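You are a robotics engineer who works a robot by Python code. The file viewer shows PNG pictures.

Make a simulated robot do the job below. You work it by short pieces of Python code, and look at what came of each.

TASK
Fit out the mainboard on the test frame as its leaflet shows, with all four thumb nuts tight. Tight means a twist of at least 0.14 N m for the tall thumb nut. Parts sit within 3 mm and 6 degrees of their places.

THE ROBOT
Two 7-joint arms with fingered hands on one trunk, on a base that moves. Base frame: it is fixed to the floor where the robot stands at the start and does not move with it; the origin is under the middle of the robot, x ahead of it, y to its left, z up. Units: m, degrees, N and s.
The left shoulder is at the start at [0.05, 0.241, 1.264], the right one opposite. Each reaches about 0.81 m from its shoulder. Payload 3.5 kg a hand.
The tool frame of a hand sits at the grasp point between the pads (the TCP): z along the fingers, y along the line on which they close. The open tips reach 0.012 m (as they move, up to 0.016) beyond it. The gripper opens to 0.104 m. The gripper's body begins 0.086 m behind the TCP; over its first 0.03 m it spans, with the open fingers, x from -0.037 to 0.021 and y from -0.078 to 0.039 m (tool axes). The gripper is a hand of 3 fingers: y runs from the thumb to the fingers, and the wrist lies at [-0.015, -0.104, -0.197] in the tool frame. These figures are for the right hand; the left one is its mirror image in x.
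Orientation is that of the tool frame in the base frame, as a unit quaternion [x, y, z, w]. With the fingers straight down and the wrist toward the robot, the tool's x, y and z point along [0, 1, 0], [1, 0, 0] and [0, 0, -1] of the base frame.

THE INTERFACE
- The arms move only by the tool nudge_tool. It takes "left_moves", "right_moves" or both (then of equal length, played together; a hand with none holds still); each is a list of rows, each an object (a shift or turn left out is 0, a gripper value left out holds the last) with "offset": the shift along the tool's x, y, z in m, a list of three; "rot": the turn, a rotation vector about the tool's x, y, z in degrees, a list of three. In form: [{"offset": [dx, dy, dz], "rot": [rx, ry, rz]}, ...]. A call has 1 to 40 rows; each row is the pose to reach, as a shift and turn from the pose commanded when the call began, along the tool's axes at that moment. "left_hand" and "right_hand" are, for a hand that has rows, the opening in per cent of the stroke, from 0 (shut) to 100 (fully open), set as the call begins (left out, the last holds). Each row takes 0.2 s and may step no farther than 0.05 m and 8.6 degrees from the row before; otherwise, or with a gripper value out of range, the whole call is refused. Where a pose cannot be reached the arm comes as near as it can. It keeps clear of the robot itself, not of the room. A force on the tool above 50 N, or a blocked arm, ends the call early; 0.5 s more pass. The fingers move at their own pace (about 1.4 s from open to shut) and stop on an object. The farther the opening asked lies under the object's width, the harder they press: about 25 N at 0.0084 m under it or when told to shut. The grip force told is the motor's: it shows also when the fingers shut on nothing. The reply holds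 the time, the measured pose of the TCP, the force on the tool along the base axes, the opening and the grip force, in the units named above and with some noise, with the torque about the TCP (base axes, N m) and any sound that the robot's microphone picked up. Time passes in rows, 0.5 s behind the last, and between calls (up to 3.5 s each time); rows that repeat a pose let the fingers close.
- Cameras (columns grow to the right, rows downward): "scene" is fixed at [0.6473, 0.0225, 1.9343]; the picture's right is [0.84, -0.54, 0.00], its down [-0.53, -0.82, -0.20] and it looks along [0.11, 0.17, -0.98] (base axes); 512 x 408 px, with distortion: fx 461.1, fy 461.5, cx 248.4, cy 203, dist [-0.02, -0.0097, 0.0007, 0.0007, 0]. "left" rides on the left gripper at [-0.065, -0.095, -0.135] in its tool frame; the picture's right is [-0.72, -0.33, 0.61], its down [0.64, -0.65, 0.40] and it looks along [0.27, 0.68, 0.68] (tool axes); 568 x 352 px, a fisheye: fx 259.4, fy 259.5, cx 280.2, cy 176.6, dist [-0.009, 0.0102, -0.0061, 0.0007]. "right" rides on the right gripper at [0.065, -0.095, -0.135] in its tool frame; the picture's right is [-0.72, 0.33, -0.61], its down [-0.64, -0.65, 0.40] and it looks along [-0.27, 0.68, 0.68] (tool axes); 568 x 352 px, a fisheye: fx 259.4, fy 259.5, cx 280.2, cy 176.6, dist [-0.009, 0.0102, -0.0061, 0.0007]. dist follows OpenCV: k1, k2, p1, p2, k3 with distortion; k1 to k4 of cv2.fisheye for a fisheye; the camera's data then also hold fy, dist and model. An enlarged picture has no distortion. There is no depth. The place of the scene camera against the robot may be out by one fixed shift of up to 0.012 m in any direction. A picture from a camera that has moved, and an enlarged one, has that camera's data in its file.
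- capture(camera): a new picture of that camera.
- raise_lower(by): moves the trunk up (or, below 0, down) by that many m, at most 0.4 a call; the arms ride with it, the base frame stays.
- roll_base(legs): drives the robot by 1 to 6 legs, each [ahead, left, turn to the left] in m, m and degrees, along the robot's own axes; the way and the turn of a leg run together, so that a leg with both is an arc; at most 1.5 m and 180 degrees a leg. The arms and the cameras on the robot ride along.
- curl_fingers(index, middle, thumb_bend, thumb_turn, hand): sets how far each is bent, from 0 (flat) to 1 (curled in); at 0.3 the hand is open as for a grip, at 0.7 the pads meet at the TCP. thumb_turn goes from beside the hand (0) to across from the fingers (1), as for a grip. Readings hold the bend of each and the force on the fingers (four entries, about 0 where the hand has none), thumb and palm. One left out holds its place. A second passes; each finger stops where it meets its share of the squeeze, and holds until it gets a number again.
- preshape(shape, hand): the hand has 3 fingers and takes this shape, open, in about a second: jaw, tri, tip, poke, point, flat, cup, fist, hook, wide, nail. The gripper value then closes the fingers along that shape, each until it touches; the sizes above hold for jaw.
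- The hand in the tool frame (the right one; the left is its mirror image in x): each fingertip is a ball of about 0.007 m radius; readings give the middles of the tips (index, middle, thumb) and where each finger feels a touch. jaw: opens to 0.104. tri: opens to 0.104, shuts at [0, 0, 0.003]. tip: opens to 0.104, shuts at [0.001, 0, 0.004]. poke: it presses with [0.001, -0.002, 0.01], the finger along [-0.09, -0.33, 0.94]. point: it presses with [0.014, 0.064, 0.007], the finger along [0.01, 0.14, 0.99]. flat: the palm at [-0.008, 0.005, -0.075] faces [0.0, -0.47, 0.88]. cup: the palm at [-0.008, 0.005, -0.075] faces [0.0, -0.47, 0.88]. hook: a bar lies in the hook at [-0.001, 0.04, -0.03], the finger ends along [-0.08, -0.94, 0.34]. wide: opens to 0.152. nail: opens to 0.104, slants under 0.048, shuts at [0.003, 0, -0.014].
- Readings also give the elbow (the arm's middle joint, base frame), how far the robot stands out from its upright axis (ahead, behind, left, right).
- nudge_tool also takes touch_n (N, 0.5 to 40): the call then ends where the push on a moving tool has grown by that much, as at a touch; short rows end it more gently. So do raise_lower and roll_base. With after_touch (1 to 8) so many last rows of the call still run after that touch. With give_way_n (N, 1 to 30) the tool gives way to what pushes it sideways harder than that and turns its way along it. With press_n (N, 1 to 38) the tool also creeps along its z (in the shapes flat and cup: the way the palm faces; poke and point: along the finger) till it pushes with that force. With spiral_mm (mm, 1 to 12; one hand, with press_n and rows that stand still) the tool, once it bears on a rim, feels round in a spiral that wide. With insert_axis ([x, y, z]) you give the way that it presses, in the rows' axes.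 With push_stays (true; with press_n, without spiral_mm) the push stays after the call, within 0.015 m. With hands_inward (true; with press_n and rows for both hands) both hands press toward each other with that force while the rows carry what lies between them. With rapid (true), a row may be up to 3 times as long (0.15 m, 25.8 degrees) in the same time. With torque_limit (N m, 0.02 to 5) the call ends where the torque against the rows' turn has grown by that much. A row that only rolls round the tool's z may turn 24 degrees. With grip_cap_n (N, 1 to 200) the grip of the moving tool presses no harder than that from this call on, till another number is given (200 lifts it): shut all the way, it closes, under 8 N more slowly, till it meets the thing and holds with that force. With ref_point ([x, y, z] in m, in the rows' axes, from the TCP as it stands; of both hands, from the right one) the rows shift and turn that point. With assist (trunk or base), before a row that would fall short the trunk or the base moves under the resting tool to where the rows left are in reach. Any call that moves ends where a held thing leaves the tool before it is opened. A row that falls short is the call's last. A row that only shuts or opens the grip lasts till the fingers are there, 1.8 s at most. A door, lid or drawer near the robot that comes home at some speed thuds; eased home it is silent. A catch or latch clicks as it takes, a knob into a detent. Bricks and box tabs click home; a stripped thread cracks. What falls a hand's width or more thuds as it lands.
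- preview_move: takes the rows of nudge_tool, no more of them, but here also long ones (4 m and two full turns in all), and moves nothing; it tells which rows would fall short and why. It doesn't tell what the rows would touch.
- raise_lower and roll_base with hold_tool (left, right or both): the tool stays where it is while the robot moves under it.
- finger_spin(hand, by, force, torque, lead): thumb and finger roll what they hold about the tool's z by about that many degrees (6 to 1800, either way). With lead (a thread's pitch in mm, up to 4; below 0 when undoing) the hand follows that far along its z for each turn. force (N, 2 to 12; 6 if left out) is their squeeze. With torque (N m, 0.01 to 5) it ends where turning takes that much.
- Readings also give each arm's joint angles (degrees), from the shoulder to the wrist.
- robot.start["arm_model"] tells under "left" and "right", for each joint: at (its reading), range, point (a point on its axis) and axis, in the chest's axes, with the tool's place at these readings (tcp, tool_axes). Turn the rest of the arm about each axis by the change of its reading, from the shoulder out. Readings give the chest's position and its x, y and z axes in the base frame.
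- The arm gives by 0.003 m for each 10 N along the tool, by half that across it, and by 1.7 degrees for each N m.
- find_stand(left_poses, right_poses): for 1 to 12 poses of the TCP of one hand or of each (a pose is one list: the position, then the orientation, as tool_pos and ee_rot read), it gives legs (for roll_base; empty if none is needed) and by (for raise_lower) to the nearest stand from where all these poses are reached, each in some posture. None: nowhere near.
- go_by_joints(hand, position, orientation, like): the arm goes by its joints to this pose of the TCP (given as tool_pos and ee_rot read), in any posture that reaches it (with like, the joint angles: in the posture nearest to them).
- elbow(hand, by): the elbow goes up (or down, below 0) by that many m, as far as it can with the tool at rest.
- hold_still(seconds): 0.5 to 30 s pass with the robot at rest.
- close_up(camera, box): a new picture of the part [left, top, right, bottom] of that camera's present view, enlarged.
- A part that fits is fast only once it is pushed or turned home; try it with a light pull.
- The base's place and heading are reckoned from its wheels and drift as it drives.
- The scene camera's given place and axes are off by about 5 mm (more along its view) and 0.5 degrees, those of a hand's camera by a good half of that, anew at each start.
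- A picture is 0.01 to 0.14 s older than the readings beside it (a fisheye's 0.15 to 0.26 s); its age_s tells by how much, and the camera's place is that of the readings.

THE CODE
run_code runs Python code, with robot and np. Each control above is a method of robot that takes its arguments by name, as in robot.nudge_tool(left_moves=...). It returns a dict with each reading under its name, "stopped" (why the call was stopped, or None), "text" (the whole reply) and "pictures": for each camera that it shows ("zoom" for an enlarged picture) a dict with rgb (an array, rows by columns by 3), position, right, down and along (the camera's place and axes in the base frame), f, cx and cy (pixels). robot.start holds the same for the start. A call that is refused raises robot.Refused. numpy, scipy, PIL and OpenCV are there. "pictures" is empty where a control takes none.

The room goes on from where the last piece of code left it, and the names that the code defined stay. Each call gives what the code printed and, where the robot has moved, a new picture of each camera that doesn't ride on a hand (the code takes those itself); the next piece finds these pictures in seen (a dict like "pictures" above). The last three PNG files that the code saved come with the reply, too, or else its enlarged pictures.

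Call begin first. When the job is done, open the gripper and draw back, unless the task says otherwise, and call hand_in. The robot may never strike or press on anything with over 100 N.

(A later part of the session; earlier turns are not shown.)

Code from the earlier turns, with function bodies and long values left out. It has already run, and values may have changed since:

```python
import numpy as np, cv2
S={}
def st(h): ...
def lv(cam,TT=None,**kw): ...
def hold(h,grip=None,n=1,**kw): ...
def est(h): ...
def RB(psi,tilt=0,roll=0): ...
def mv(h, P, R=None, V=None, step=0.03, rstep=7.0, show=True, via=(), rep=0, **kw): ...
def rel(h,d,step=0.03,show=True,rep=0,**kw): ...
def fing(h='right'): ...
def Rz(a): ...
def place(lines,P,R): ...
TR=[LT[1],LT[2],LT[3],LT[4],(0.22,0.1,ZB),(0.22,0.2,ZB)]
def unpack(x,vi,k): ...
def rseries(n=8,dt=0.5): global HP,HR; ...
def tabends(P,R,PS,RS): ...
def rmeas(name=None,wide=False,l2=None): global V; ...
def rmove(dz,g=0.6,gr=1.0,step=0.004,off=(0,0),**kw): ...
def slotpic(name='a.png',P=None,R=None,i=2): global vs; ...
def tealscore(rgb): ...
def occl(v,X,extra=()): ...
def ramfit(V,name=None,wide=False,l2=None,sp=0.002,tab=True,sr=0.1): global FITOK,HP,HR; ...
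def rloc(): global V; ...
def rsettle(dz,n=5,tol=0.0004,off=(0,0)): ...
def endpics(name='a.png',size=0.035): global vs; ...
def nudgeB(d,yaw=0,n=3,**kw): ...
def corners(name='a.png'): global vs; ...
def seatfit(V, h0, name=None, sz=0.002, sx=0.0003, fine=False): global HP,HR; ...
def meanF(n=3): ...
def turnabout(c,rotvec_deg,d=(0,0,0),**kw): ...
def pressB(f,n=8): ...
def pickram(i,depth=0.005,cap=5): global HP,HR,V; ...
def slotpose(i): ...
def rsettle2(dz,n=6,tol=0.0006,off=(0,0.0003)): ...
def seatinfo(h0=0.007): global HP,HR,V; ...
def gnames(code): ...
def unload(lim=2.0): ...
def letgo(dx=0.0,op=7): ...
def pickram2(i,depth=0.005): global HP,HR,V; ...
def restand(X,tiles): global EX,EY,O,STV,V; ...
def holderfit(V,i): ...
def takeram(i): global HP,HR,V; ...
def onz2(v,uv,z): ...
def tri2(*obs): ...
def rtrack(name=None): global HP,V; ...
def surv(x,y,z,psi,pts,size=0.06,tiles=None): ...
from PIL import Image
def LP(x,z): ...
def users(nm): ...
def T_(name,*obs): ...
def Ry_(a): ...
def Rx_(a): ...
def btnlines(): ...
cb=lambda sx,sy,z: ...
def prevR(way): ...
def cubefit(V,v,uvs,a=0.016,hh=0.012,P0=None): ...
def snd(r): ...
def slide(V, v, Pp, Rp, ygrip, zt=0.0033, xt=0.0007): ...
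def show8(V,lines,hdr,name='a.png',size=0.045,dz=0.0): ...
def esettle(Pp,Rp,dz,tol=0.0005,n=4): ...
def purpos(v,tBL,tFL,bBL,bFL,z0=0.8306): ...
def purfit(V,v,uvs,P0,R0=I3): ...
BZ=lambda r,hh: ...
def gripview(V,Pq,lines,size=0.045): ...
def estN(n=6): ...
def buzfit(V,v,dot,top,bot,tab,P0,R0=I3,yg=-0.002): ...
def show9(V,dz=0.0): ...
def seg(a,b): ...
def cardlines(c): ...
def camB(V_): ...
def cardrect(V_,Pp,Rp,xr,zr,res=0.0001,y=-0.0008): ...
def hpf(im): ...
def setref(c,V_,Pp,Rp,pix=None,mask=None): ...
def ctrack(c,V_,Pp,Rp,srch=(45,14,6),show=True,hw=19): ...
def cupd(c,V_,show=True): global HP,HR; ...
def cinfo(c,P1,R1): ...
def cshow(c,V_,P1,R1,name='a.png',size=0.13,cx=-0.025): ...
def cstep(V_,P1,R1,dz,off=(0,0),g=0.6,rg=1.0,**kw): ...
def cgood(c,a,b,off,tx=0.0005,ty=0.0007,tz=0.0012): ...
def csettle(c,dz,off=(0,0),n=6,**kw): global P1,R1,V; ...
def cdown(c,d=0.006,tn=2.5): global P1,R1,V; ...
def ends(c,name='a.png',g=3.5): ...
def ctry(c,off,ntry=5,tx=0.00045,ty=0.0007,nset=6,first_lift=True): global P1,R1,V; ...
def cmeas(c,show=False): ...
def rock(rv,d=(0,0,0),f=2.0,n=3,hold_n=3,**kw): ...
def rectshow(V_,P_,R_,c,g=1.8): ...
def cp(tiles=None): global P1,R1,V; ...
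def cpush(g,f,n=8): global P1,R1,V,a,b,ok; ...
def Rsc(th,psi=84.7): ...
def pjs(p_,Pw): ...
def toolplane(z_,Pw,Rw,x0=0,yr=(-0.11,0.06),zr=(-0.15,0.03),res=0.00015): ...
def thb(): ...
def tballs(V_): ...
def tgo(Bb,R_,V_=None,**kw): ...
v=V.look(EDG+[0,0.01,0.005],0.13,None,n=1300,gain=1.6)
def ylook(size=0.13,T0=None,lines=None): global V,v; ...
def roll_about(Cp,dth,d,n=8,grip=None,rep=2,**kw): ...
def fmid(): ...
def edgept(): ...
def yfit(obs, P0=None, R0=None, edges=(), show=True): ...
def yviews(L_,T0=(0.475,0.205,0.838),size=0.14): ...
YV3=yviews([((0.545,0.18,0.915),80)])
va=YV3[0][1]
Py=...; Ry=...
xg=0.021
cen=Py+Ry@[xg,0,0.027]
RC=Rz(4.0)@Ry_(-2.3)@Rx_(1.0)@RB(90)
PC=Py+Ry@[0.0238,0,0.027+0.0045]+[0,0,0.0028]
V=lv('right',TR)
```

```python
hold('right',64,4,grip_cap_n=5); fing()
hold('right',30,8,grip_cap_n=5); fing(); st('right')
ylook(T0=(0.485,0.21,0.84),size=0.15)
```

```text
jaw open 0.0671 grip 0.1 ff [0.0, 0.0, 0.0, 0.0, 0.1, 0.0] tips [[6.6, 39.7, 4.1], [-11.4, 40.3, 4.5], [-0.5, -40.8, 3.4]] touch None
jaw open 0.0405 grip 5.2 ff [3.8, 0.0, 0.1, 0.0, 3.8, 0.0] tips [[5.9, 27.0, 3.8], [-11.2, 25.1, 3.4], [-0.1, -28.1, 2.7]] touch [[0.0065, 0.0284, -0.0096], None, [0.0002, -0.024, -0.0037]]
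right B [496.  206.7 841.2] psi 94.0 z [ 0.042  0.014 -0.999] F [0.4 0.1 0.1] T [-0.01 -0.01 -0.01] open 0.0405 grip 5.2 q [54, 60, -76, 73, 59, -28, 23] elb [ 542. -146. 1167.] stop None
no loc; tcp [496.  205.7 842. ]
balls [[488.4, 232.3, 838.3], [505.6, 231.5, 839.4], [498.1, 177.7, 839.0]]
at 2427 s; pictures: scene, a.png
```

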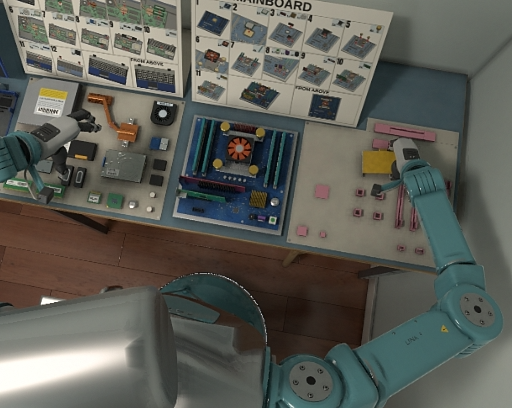

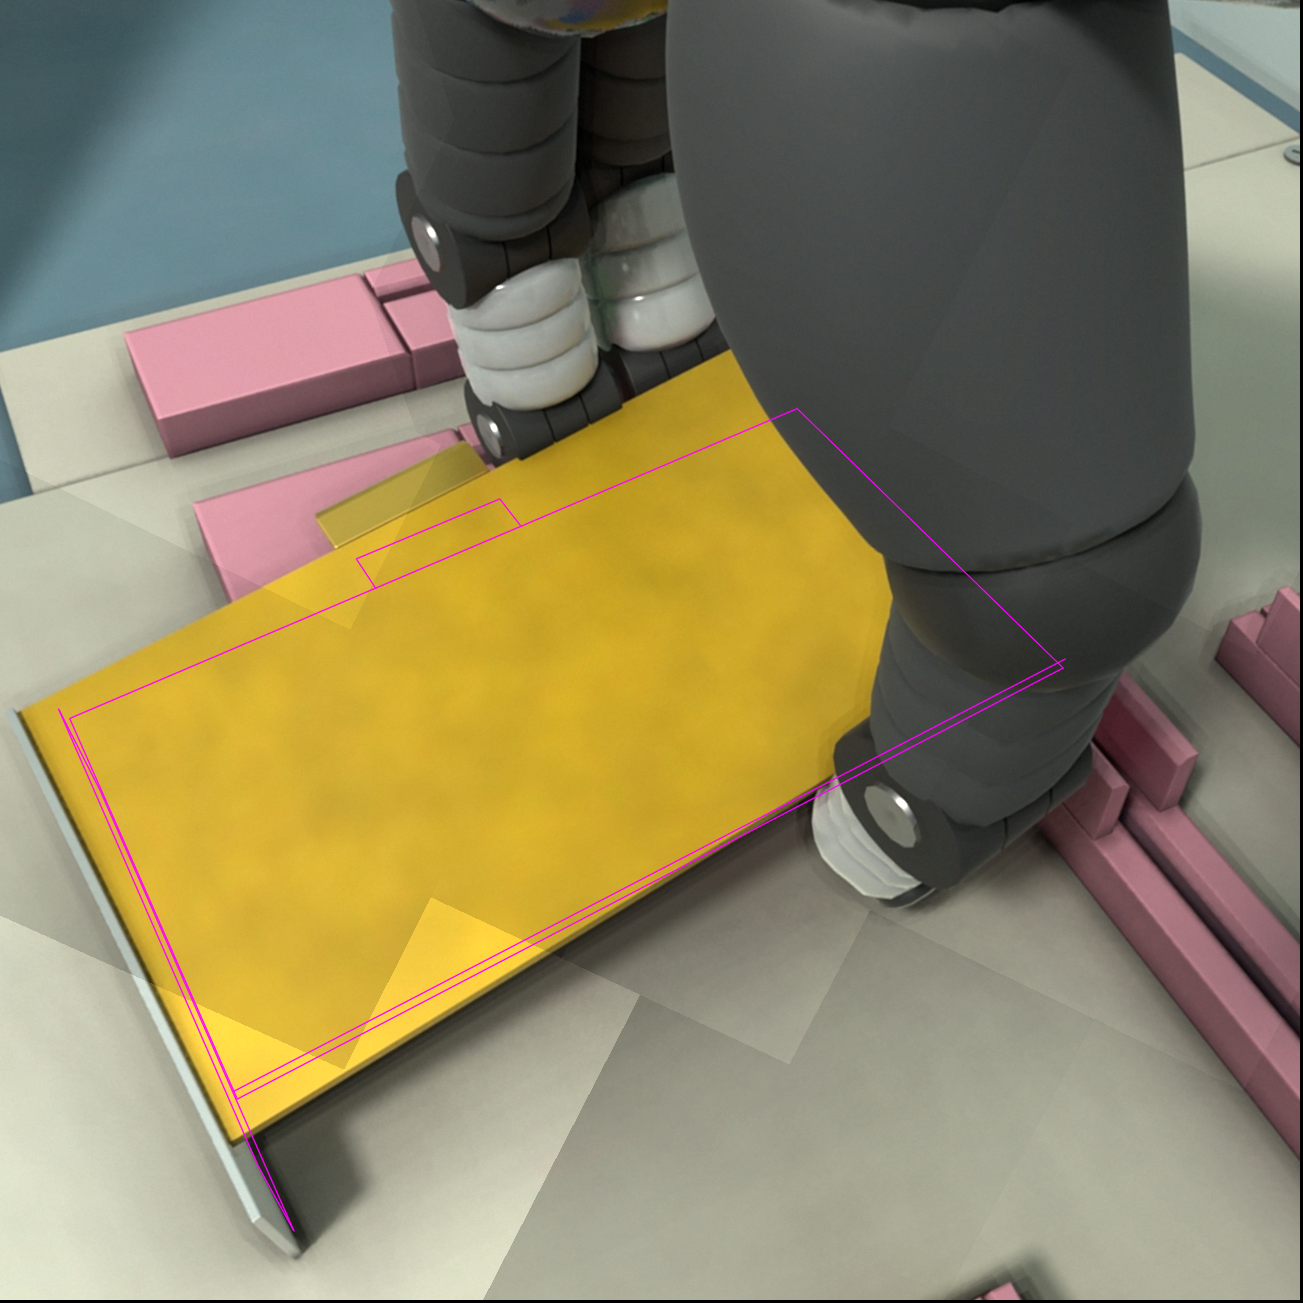

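```python
hold('right',42,2,grip_cap_n=3); fing()
nudgeB((0,0,0.002),n=2)
V0=est('right'); mv('right',V0.P+[0.001,-0.0125,0],Rz(-6)@V0.Rt,V0,step=0.001,rstep=0.6,rep=2); fing()
ylook(T0=(0.485,0.20,0.84),size=0.15)
```

```text
jaw open 0.0423 grip 0.0 ff [0.6, 0.0, 0.0, 0.0, 0.6, 0.0] tips [[5.5, 28.2, 4.6], [-11.2, 26.8, 3.0], [-0.1, -29.0, 2.7]] touch [[0.0067, 0.0286, -0.0096], None, [0.0003, -0.0241, -0.0036]]
right B [499.5 191.9 843. ] psi 87.8 z [ 0.042  0.013 -0.999] F [-0.2  0.2 -0.9] T [ 0.02 -0.01 -0.02] open 0.0418 grip 0.0 q [50, 62, -72, 79, 46, -32, 39] elb [ 552. -158. 1169.] stop None
jaw open 0.0418 grip 0.0 ff [0.8, 0.1, 0.0, 0.0, 0.6, 0.0] tips [[6.9, 28.5, 3.7], [-11.2, 26.8, 3.0], [-0.1, -29.0, 2.7]] touch [[0.007, 0.0289, -0.0099], None, [0.0009, -0.024, -0.0041]]
no loc; tcp [499.1 191.9 843.4]
balls [[493.5, 220.6, 839.9], [511.4, 218.2, 841.4], [498.2, 162.9, 840.3]]
at 2432 s; pictures: scene, a.png
```

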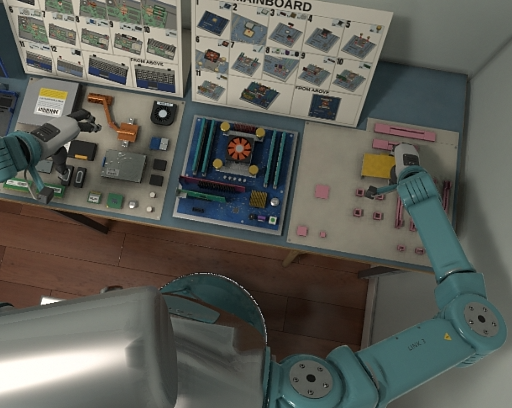

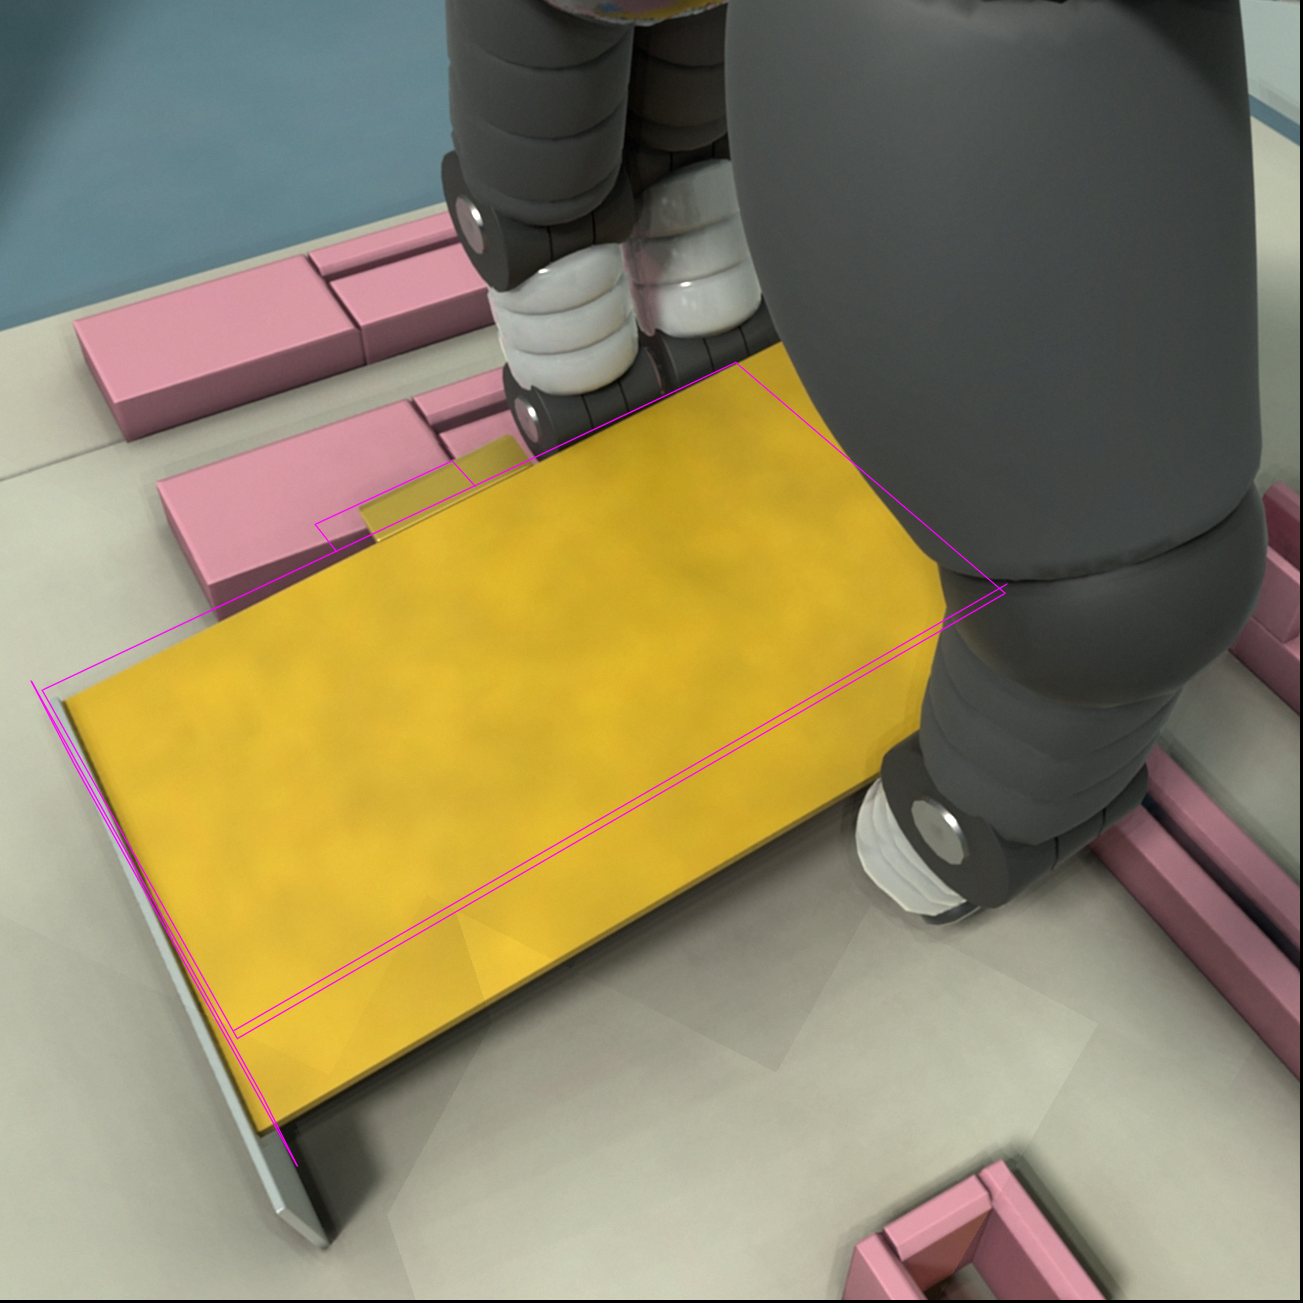

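```python
Py,Ry=yfit([(v,(-48.2,0.8,0),(66,702)),(v,(-48.2,0.8,54),(260,1130)),(v,(-48.7,1.6,62),(281,1211)),(v,(-48.7,-14.4,62),(324,1247)),(v,(-10,0.9,-5.5),(359,508)),(v,(10,0.9,-5.5),(510,435)),(v,(-10,0.9,0),(377,542))],Py,Ry,edges=[(v,(-48.2,0.8,54),(51.8,0.8,54),(878,771)),(v,(-48.2,0.8,0),(51.8,0.8,0),(780,343))])
for t_ in S['right_touch']:
    if t_ is not None: print((Ry.T@(V.P+V.Rt@np.array(t_)-Py)*1000).round(1))
```

```text
res [-2.6 -0.8 -4.2  1.7  1.9 -1.   2.4 -1.9 -0.3  2.   1.1 -0.3  2.   0.7 -0.1  0.4]
  BL [424.2 221.3 842.6]
  BR [523.  221.9 857.9]
  FL [425.6 167.8 835.6]
  FR [524.4 168.3 850.9]
  F30 [502.9 168.2 847.6]
  brk far low [425.6 223.1 829.2]
  brk front low [427.2 161.6 821.2]
  tab [471.7 227.  850.7]
  x [0.988 0.006 0.153] z [ 0.026 -0.991 -0.13 ]
[21.3 -0.4  0.8]
[24.3 -0.3 54.3]
at 2432 s; pictures: none, as the robot has not moved
```

```python
AXE=np.array([1.0,0,0]); V0=est('right'); Cp=V0.P+V0.Rt@np.array([0.0009,-0.024,-0.0041])
roll_about(Cp,5.5,(0,0,0.0005),n=8); st('right'); fing()
rel('right',(0.008,0,0),step=0.001,rep=2); fing()
ylook(T0=(0.485,0.195,0.84),size=0.15,lines=place(cardlines('yellow'),Py,Ry))
```

```text
right B [498.1 193.7 847.2] psi 87.8 z [ 0.041  0.109 -0.993] F [-0.3  0.9 -0.7] T [ 0.01 -0.04 -0.02] open 0.042 grip 0.0 q [44, 64, -68, 82, 35, -28, 48] elb [ 553. -174. 1162.] stop None
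jaw open 0.042 grip 0.0 ff [0.6, 0.0, 0.0, 0.0, 0.5, 0.0] tips [[6.2, 28.1, 1.9], [-11.2, 26.8, 3.0], [-0.1, -29.0, 2.7]] touch [[0.0072, 0.0287, -0.0099], None, [0.0013, -0.0243, -0.0042]]
right B [506.5 193.  846.9] psi 87.8 z [ 0.041  0.109 -0.993] F [-0.1  0.  -0.4] T [-0.01  0.04  0.01] open 0.0419 grip 0.1 q [45, 64, -69, 81, 37, -26, 46] elb [ 557. -174. 1164.] stop None
jaw open 0.0419 grip 0.1 ff [0.4, 0.0, 0.0, 0.0, 0.2, 0.0] tips [[7.6, 29.3, 3.7], [-11.2, 26.8, 3.0], [-0.1, -29.0, 2.7]] touch [[0.007, 0.0287, -0.0085], None, [0.0011, -0.0244, -0.0041]]
no loc; tcp [506.8 193.  847.2]
balls [[500.5, 222.8, 846.4], [519.2, 219.5, 847.5], [506.0, 164.5, 841.3]]
at 2436 s; pictures: scene, a.png
```

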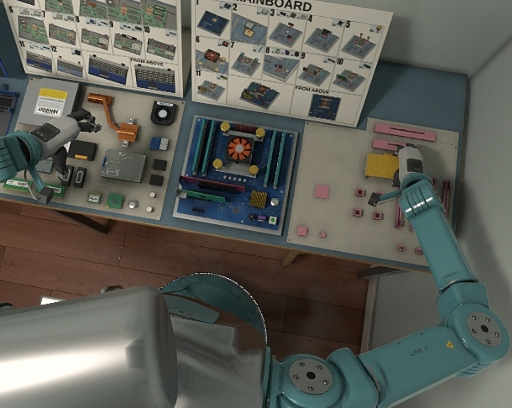

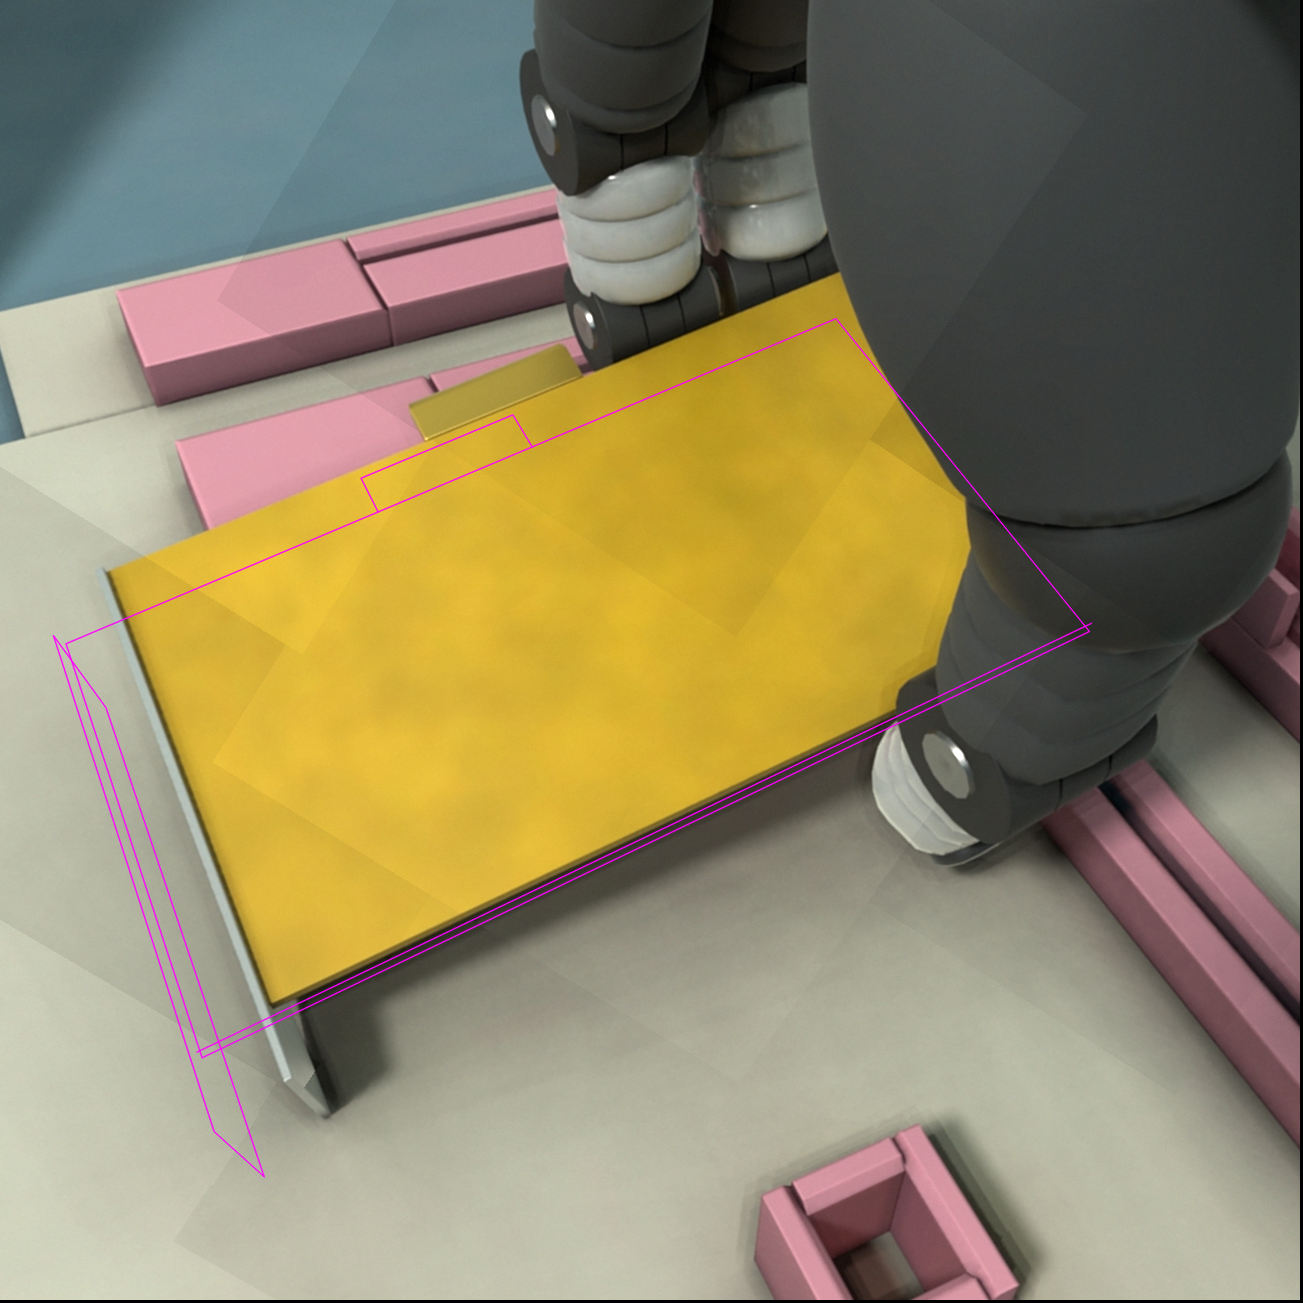

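```python
Py,Ry=yfit([(v,(-48.2,0.8,0),(108,572)),(v,(-48.2,0.8,54),(273,1001)),(v,(-48.7,1.6,62),(289,1079)),(v,(-48.7,-14.4,62),(328,1116)),(v,(-10,0.9,-5.5),(409,405)),(v,(10,0.9,-5.5),(563,343)),(v,(-10,0.9,0),(426,440))],Py,Ry,edges=[(v,(-48.2,0.8,54),(51.8,0.8,54),(893,708)),(v,(-48.2,0.8,0),(51.8,0.8,0),(838,272))])
for t_ in S['right_touch']:
    if t_ is not None: print((Ry.T@(V.P+V.Rt@np.array(t_)-Py)*1000).round(1))
```

```text
res [-0.5 -0.8 -3.3  1.1  2.2 -0.4  1.  -0.8 -0.5  1.   1.   0.2  0.3  0.   0.3  0.1]
  BL [431.3 221.5 849.8]
  BR [530.2 221.8 864.5]
  FL [433.3 168.9 837.7]
  FR [532.2 169.2 852.5]
  F30 [510.6 169.2 849.3]
  brk far low [432.6 224.5 836.6]
  brk front low [434.9 164.1 822.8]
  tab [478.7 227.  858.1]
  x [0.989 0.004 0.148] z [ 0.037 -0.974 -0.223]
[21.7 -2.2  1.2]
[24.  -0.5 54.7]
at 2436 s; pictures: none, as the robot has not moved
```

```python
rel('right',(0.009,-0.0005,0.0003),step=0.001,rep=1); fing()
rel('right',(0.008,-0.0005,0.0003),step=0.001,rep=2); fing()
ylook(T0=(0.495,0.195,0.84),size=0.15,lines=place(cardlines('yellow'),Py+[0.017,-0.001,0],Ry))
```

```text
right B [515.  192.2 846.6] psi 87.8 z [ 0.041  0.109 -0.993] F [ 0.   0.1 -0.2] T [-0.01 -0.01  0.03] open 0.0433 grip 0.1 q [45, 65, -69, 80, 39, -25, 45] elb [ 559. -175. 1166.] stop None
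jaw open 0.0433 grip 0.1 ff [0.2, 0.0, 0.1, 0.1, 0.2, 0.0] tips [[7.6, 29.3, 3.7], [-11.2, 26.8, 3.0], [0.5, -30.8, 1.8]] touch None
right B [521.6 192.2 848.2] psi 87.8 z [ 0.041  0.109 -0.993] F [-0.5  0.4  0. ] T [-0.02 -0.02 -0.02] open 0.0442 grip 0.1 q [46, 65, -70, 79, 41, -24, 43] elb [ 558. -174. 1169.] stop None
jaw open 0.0442 grip 0.1 ff [0.3, 0.0, 0.0, 0.0, 0.2, 0.0] tips [[5.2, 29.0, 3.4], [-11.2, 26.8, 3.0], [0.5, -30.8, 1.8]] touch None
no loc; tcp [522.2 191.6 848.5]
balls [[518.2, 221.0, 848.1], [534.5, 218.1, 848.9], [520.5, 161.3, 843.2]]
at 2441 s; pictures: scene, a.png
```

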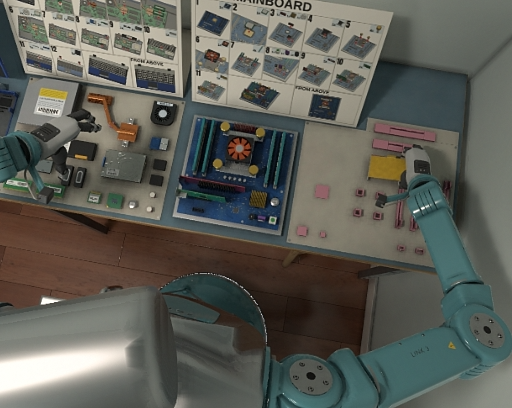

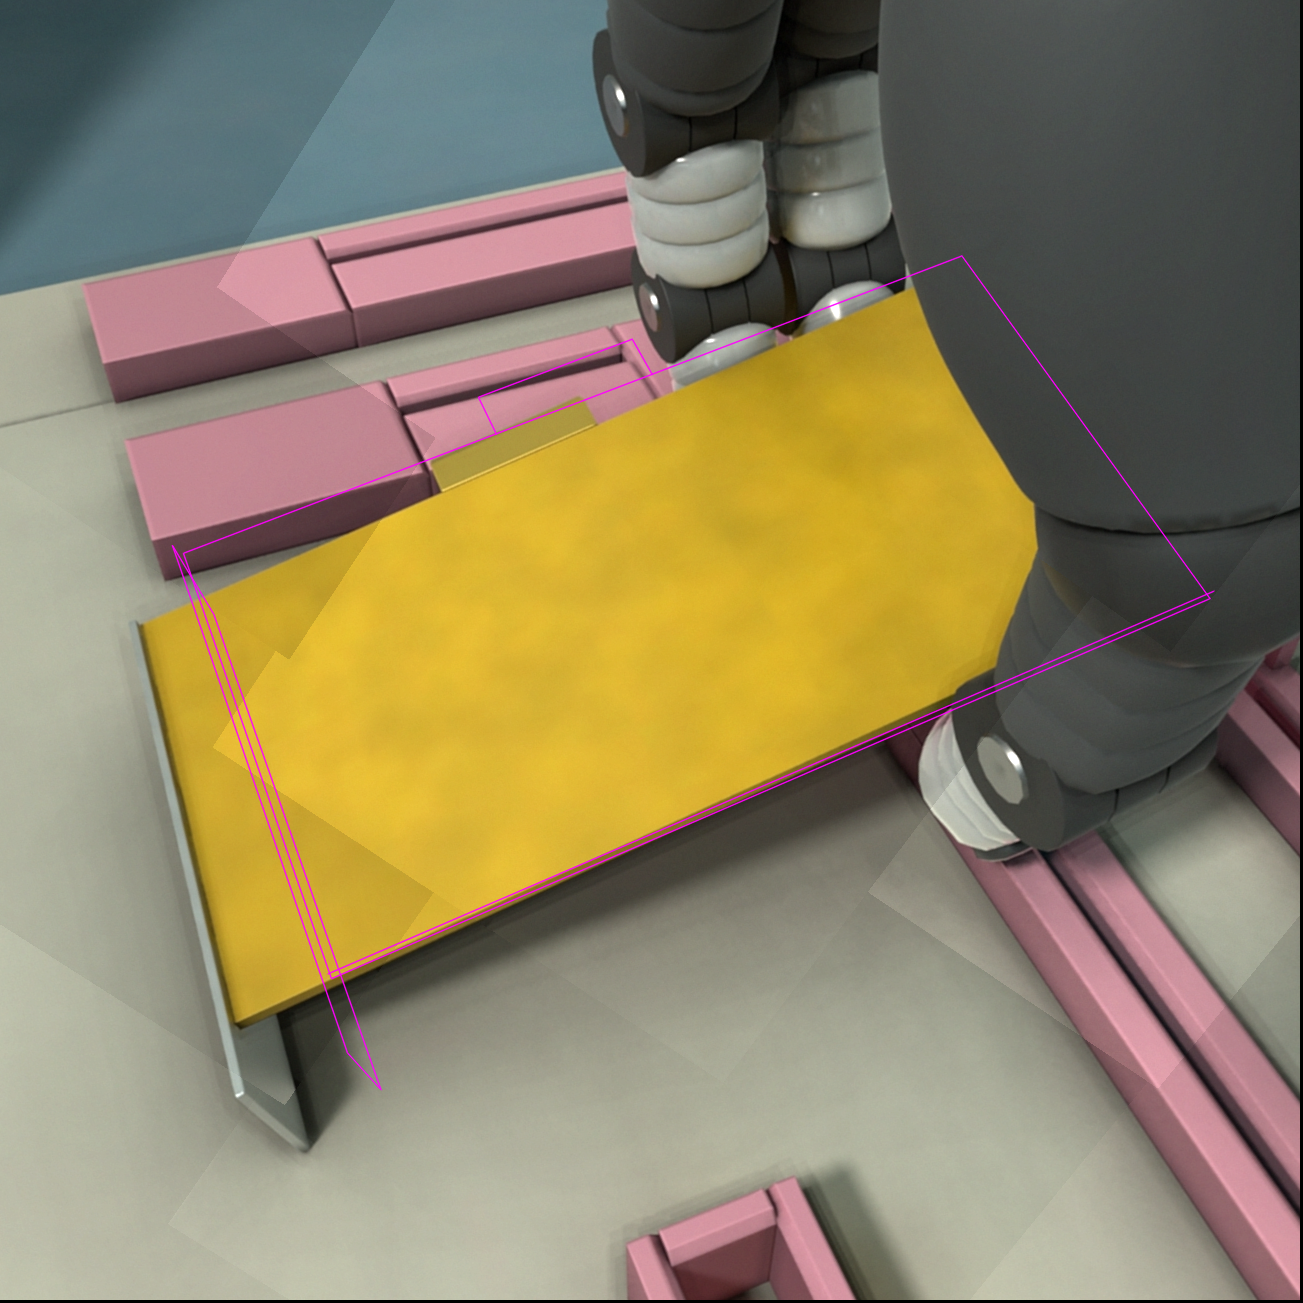

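```python
Py,Ry=yfit([(v,(-48.2,0.8,0),(141,625)),(v,(-48.2,0.8,54),(238,1021)),(v,(-48.7,1.6,62),(239,1095)),(v,(-48.7,-14.4,62),(306,1148)),(v,(-10,0.9,-5.5),(431,461)),(v,(10,0.9,-5.5),(580,398)),(v,(-10,0.9,0),(442,490)),(v,(10,0.9,0),(594,424))],Py+[0.008,0,0],Ry,edges=[(v,(-48.2,0.8,54),(51.8,0.8,54),(950,692)),(v,(-48.2,0.8,0),(51.8,0.8,0),(910,289))])
print([(Ry.T@(b_-Py)*1000).round(1) for b_ in tballs(V)])
```

```text
res [ 0.3 -0.8 -4.7 -0.5  3.  -1.1  1.5  0.2 -2.2  1.4  0.5 -1.7 -0.4  2.1  1.9  0.6 -1.   1. ]
  BL [441.8 221.  838.9]
  BR [539.  217.9 862.4]
  FL [440.8 167.  836. ]
  FR [538.  164.  859.5]
  F30 [516.8 164.7 854.4]
  brk far low [444.5 221.6 825.6]
  brk front low [443.3 159.7 822.3]
  tab [488.8 225.  850.5]
  x [ 0.972 -0.031  0.235] z [-0.018 -0.998 -0.053]
[array([28.2, -9.9, -2. ]), array([ 44.3, -12.9,   0.6]), array([ 31.1, -12.4,  57.9])]
at 2441 s; pictures: none, as the robot has not moved
```

```python
rel('right',(-0.0015,0,0),step=0.0008,rep=0,show=False)
hold('right',30,6,grip_cap_n=2.5); fing()
V0=est('right'); Cp=V0.P+V0.Rt@np.array([0.001,-0.025,-0.008])
roll_about(Cp,6,(0,0,-0.001),n=8); st('right'); fing()
ylook(T0=(0.495,0.195,0.84),size=0.15,lines=place(cardlines('yellow'),Py,Ry))
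```

```text
jaw open 0.0377 grip 2.1 ff [1.6, 0.0, 0.0, 0.0, 2.7, 0.1] tips [[5.9, 27.3, 4.2], [-10.7, 23.6, 4.1], [-0.8, -28.0, 3.3]] touch [[0.0066, 0.0269, -0.0077], None, [0.0005, -0.0238, -0.0048]]
right B [521.4 191.4 848.5] psi 87.6 z [ 0.046  0.216 -0.975] F [ 0.4 -2.1  0.2] T [-0.03  0.03 -0.04] open 0.0376 grip 2.5 q [36, 66, -60, 82, 23, -21, 56] elb [ 561. -193. 1160.] stop None
jaw open 0.0376 grip 2.5 ff [0.8, 0.0, 0.0, 0.0, 3.2, 0.1] tips [[6.1, 26.8, 4.0], [-10.7, 23.6, 4.1], [-0.8, -28.0, 3.3]] touch [[0.0063, 0.0252, -0.0071], None, [0.0005, -0.0227, 0.0012]]
no loc; tcp [521.8 191.5 849.1]
balls [[516.9, 218.8, 850.8], [533.5, 214.9, 850.6], [521.7, 164.8, 839.9]]
at 2445 s; pictures: scene, a.png
```

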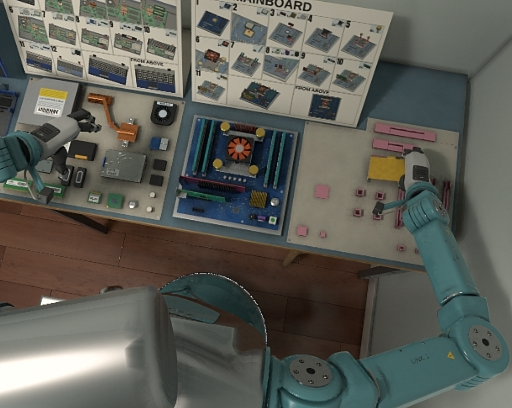

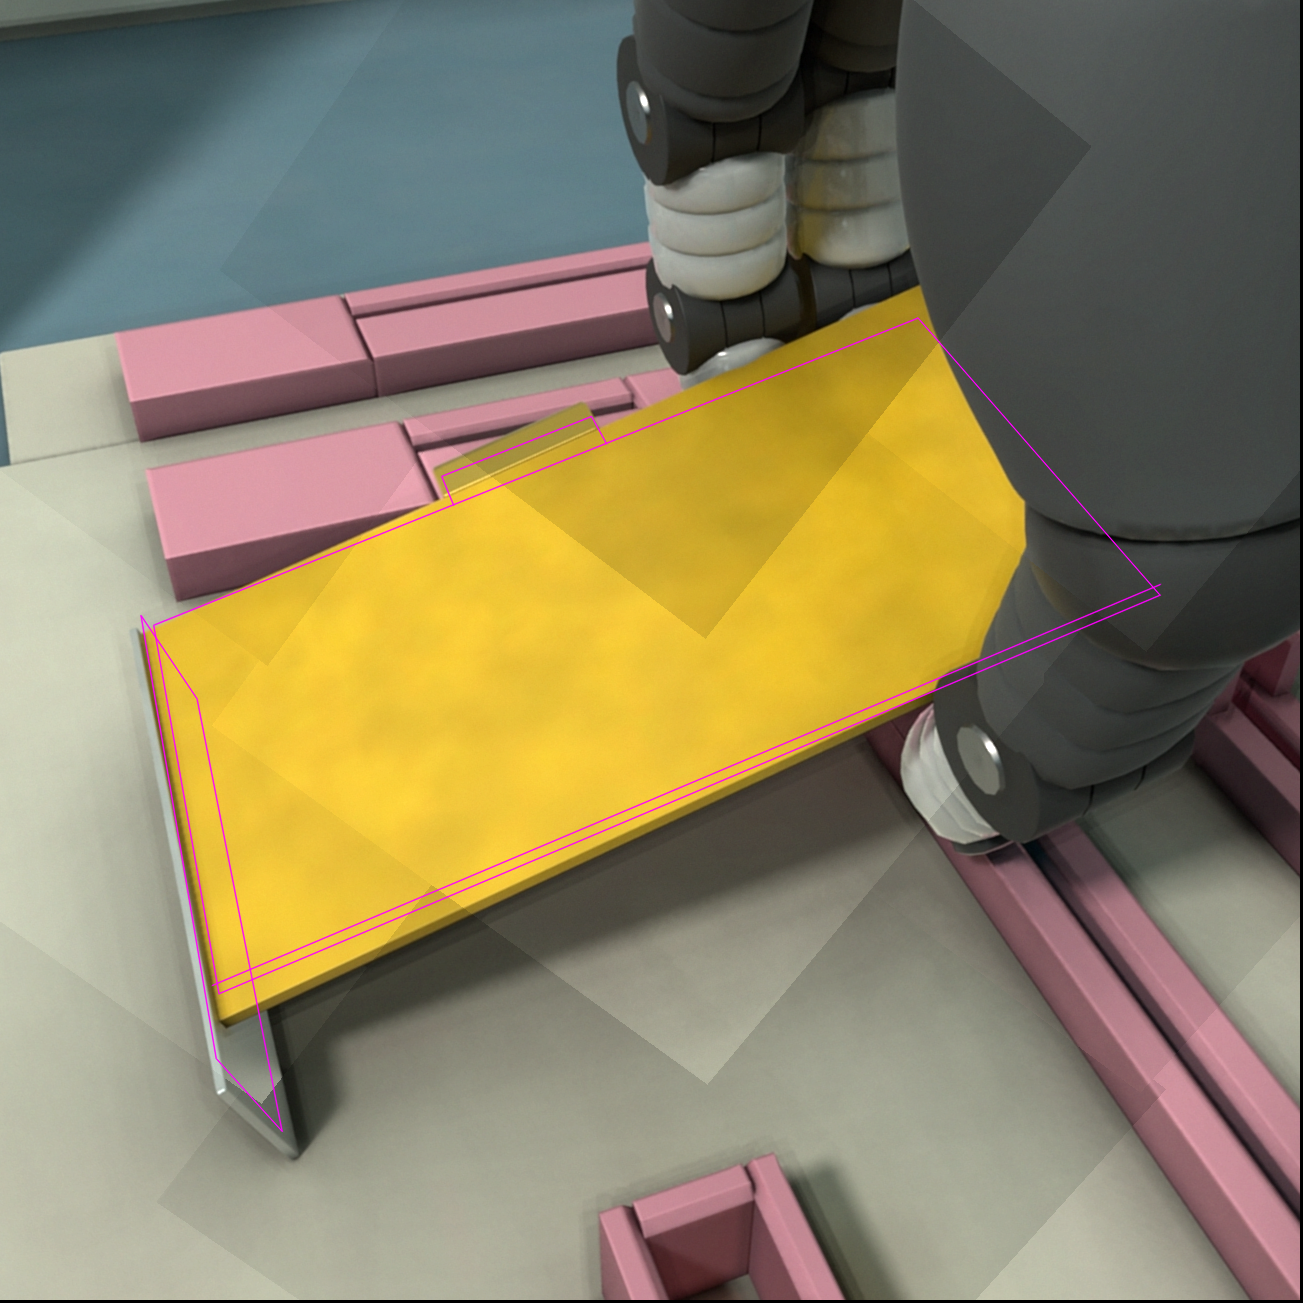

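```python
Py,Ry=yfit([(v,(-48.2,0.8,0),(140,634)),(v,(-48.2,0.8,54),(221,1021)),(v,(-48.7,1.6,62),(221,1091)),(v,(-48.7,-14.4,62),(294,1157)),(v,(-10,0.9,-5.5),(434,469)),(v,(10,0.9,-5.5),(585,403)),(v,(-10,0.9,0),(444,496)),(v,(10,0.9,0),(599,428))],Py,Ry,edges=[(v,(-48.2,0.8,54),(51.8,0.8,54),(932,693)),(v,(-48.2,0.8,0),(51.8,0.8,0),(916,287))])
print([(Ry.T@(b_-Py)*1000).round(1) for b_ in tballs(V)])
nudgeB((0,-0.001,0.002),n=3); st('right'); fing()
ylook(T0=(0.495,0.195,0.84),size=0.15,lines=place(cardlines('yellow'),Py,Ry))
```

```text
res [ 2.  -2.1 -3.5 -1.2  1.9  1.9  1.5  0.6 -2.   0.1 -0.3 -1.3 -0.1  1.3  0.5  0.3  1.2 -1.5]
  BL [441.  217.5 839.5]
  BR [537.1 214.8 867. ]
  FL [440.8 163.7 835.1]
  FR [536.9 161.  862.6]
  F30 [515.9 161.6 856.6]
  brk far low [444.2 218.6 826.3]
  brk front low [443.9 156.8 821.2]
  tab [487.4 221.7 853.2]
  x [ 0.961 -0.027  0.275] z [-0.004 -0.997 -0.081]
[array([ 27.8, -11. ,  -2.5]), array([ 43.9, -15.5,   1.3]), array([ 30.9, -18.7,  52.1])]
right B [520.3 191.8 851.7] psi 87.7 z [ 0.045  0.216 -0.975] F [-0.6 -1.4 -0.6] T [-0.04  0.03 -0.04] open 0.0372 grip 2.6 q [36, 66, -60, 82, 24, -21, 56] elb [ 567. -196. 1158.] stop None
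jaw open 0.0372 grip 2.6 ff [1.0, 0.0, 0.0, 0.0, 2.3, 0.1] tips [[6.1, 26.8, 4.0], [-10.7, 23.6, 4.1], [0.1, -27.1, 2.9]] touch [[0.0072, 0.0264, -0.0072], None, [0.0001, -0.0229, -0.0003]]
no loc; tcp [521.1 191.2 852.1]
balls [[516.2, 218.5, 853.8], [532.9, 214.6, 853.6], [520.1, 165.4, 843.3]]
at 2447 s; pictures: scene, a.png
```

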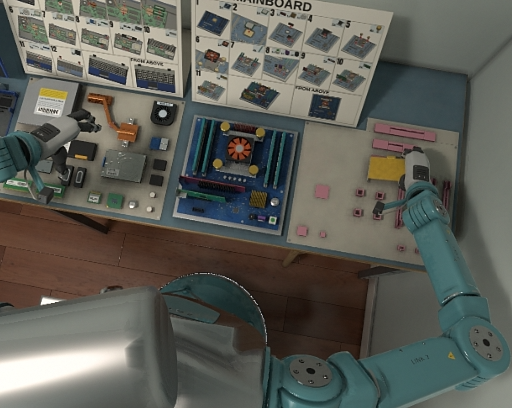

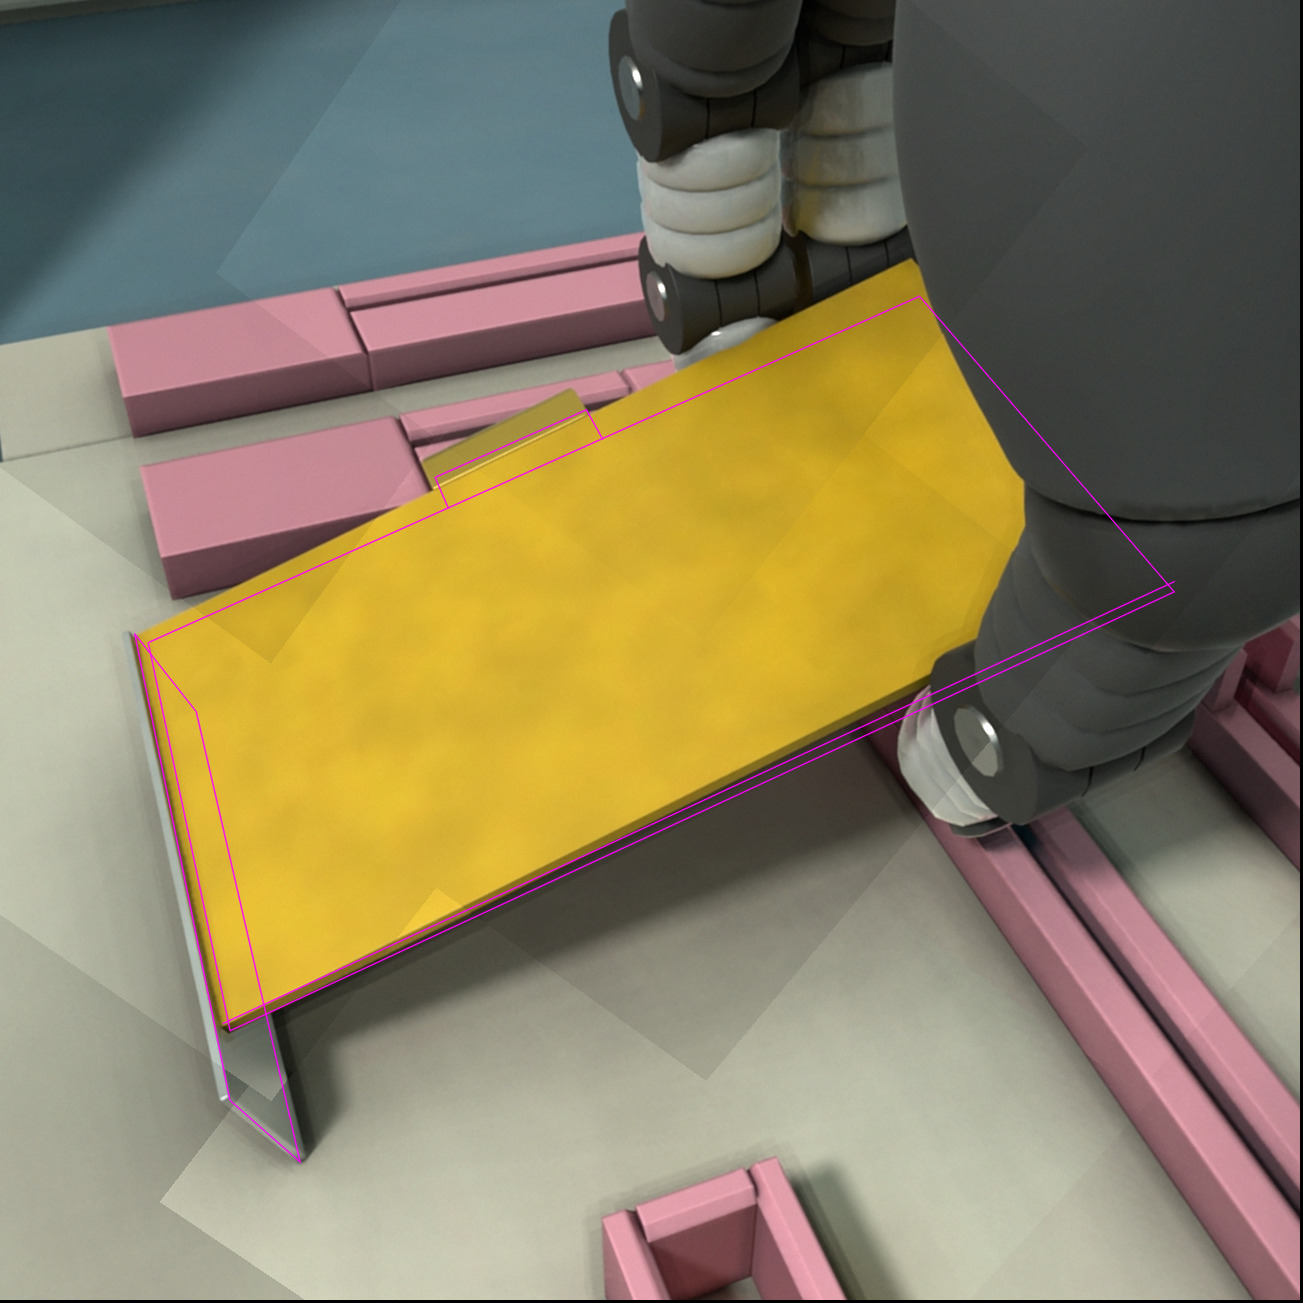

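```python
V0=est('right'); Cp=V0.P+V0.Rt@np.array([0.0,-0.027,-0.013])
roll_about(Cp,7,(0,-0.0005,0.002),n=9); st('right'); fing()
ylook(T0=(0.495,0.195,0.84),size=0.15,lines=place(cardlines('yellow'),Py,Ry))
```

```text
right B [521.6 190.6 856.9] psi 87.5 z [ 0.045  0.329 -0.943] F [ 0.3 -0.5  0.4] T [-0.08  0.03  0.02] open 0.0352 grip 3.0 q [23, 64, -46, 84, 6, -18, 68] elb [ 564. -216. 1141.] stop None
jaw open 0.0352 grip 3.0 ff [1.7, 0.1, 0.1, 0.1, 3.4, 0.0] tips [[6.1, 26.8, 4.0], [-10.5, 21.5, 4.0], [-0.9, -25.9, 3.1]] touch [[0.0073, 0.0259, -0.0067], None, [-0.001, -0.0251, 0.003]]
loc right [0, 60] rms 0.06 sd [0.46 0.4  0.52] tcp [520.75 191.43 856.86] vs read [-0.5  1.  -0.7] rot [-0.02  0.05 -0.03]
balls [[515.9, 218.3, 861.8], [532.3, 212.5, 860.5], [520.8, 168.0, 845.4]]
at 2449 s; pictures: scene, a.png
```

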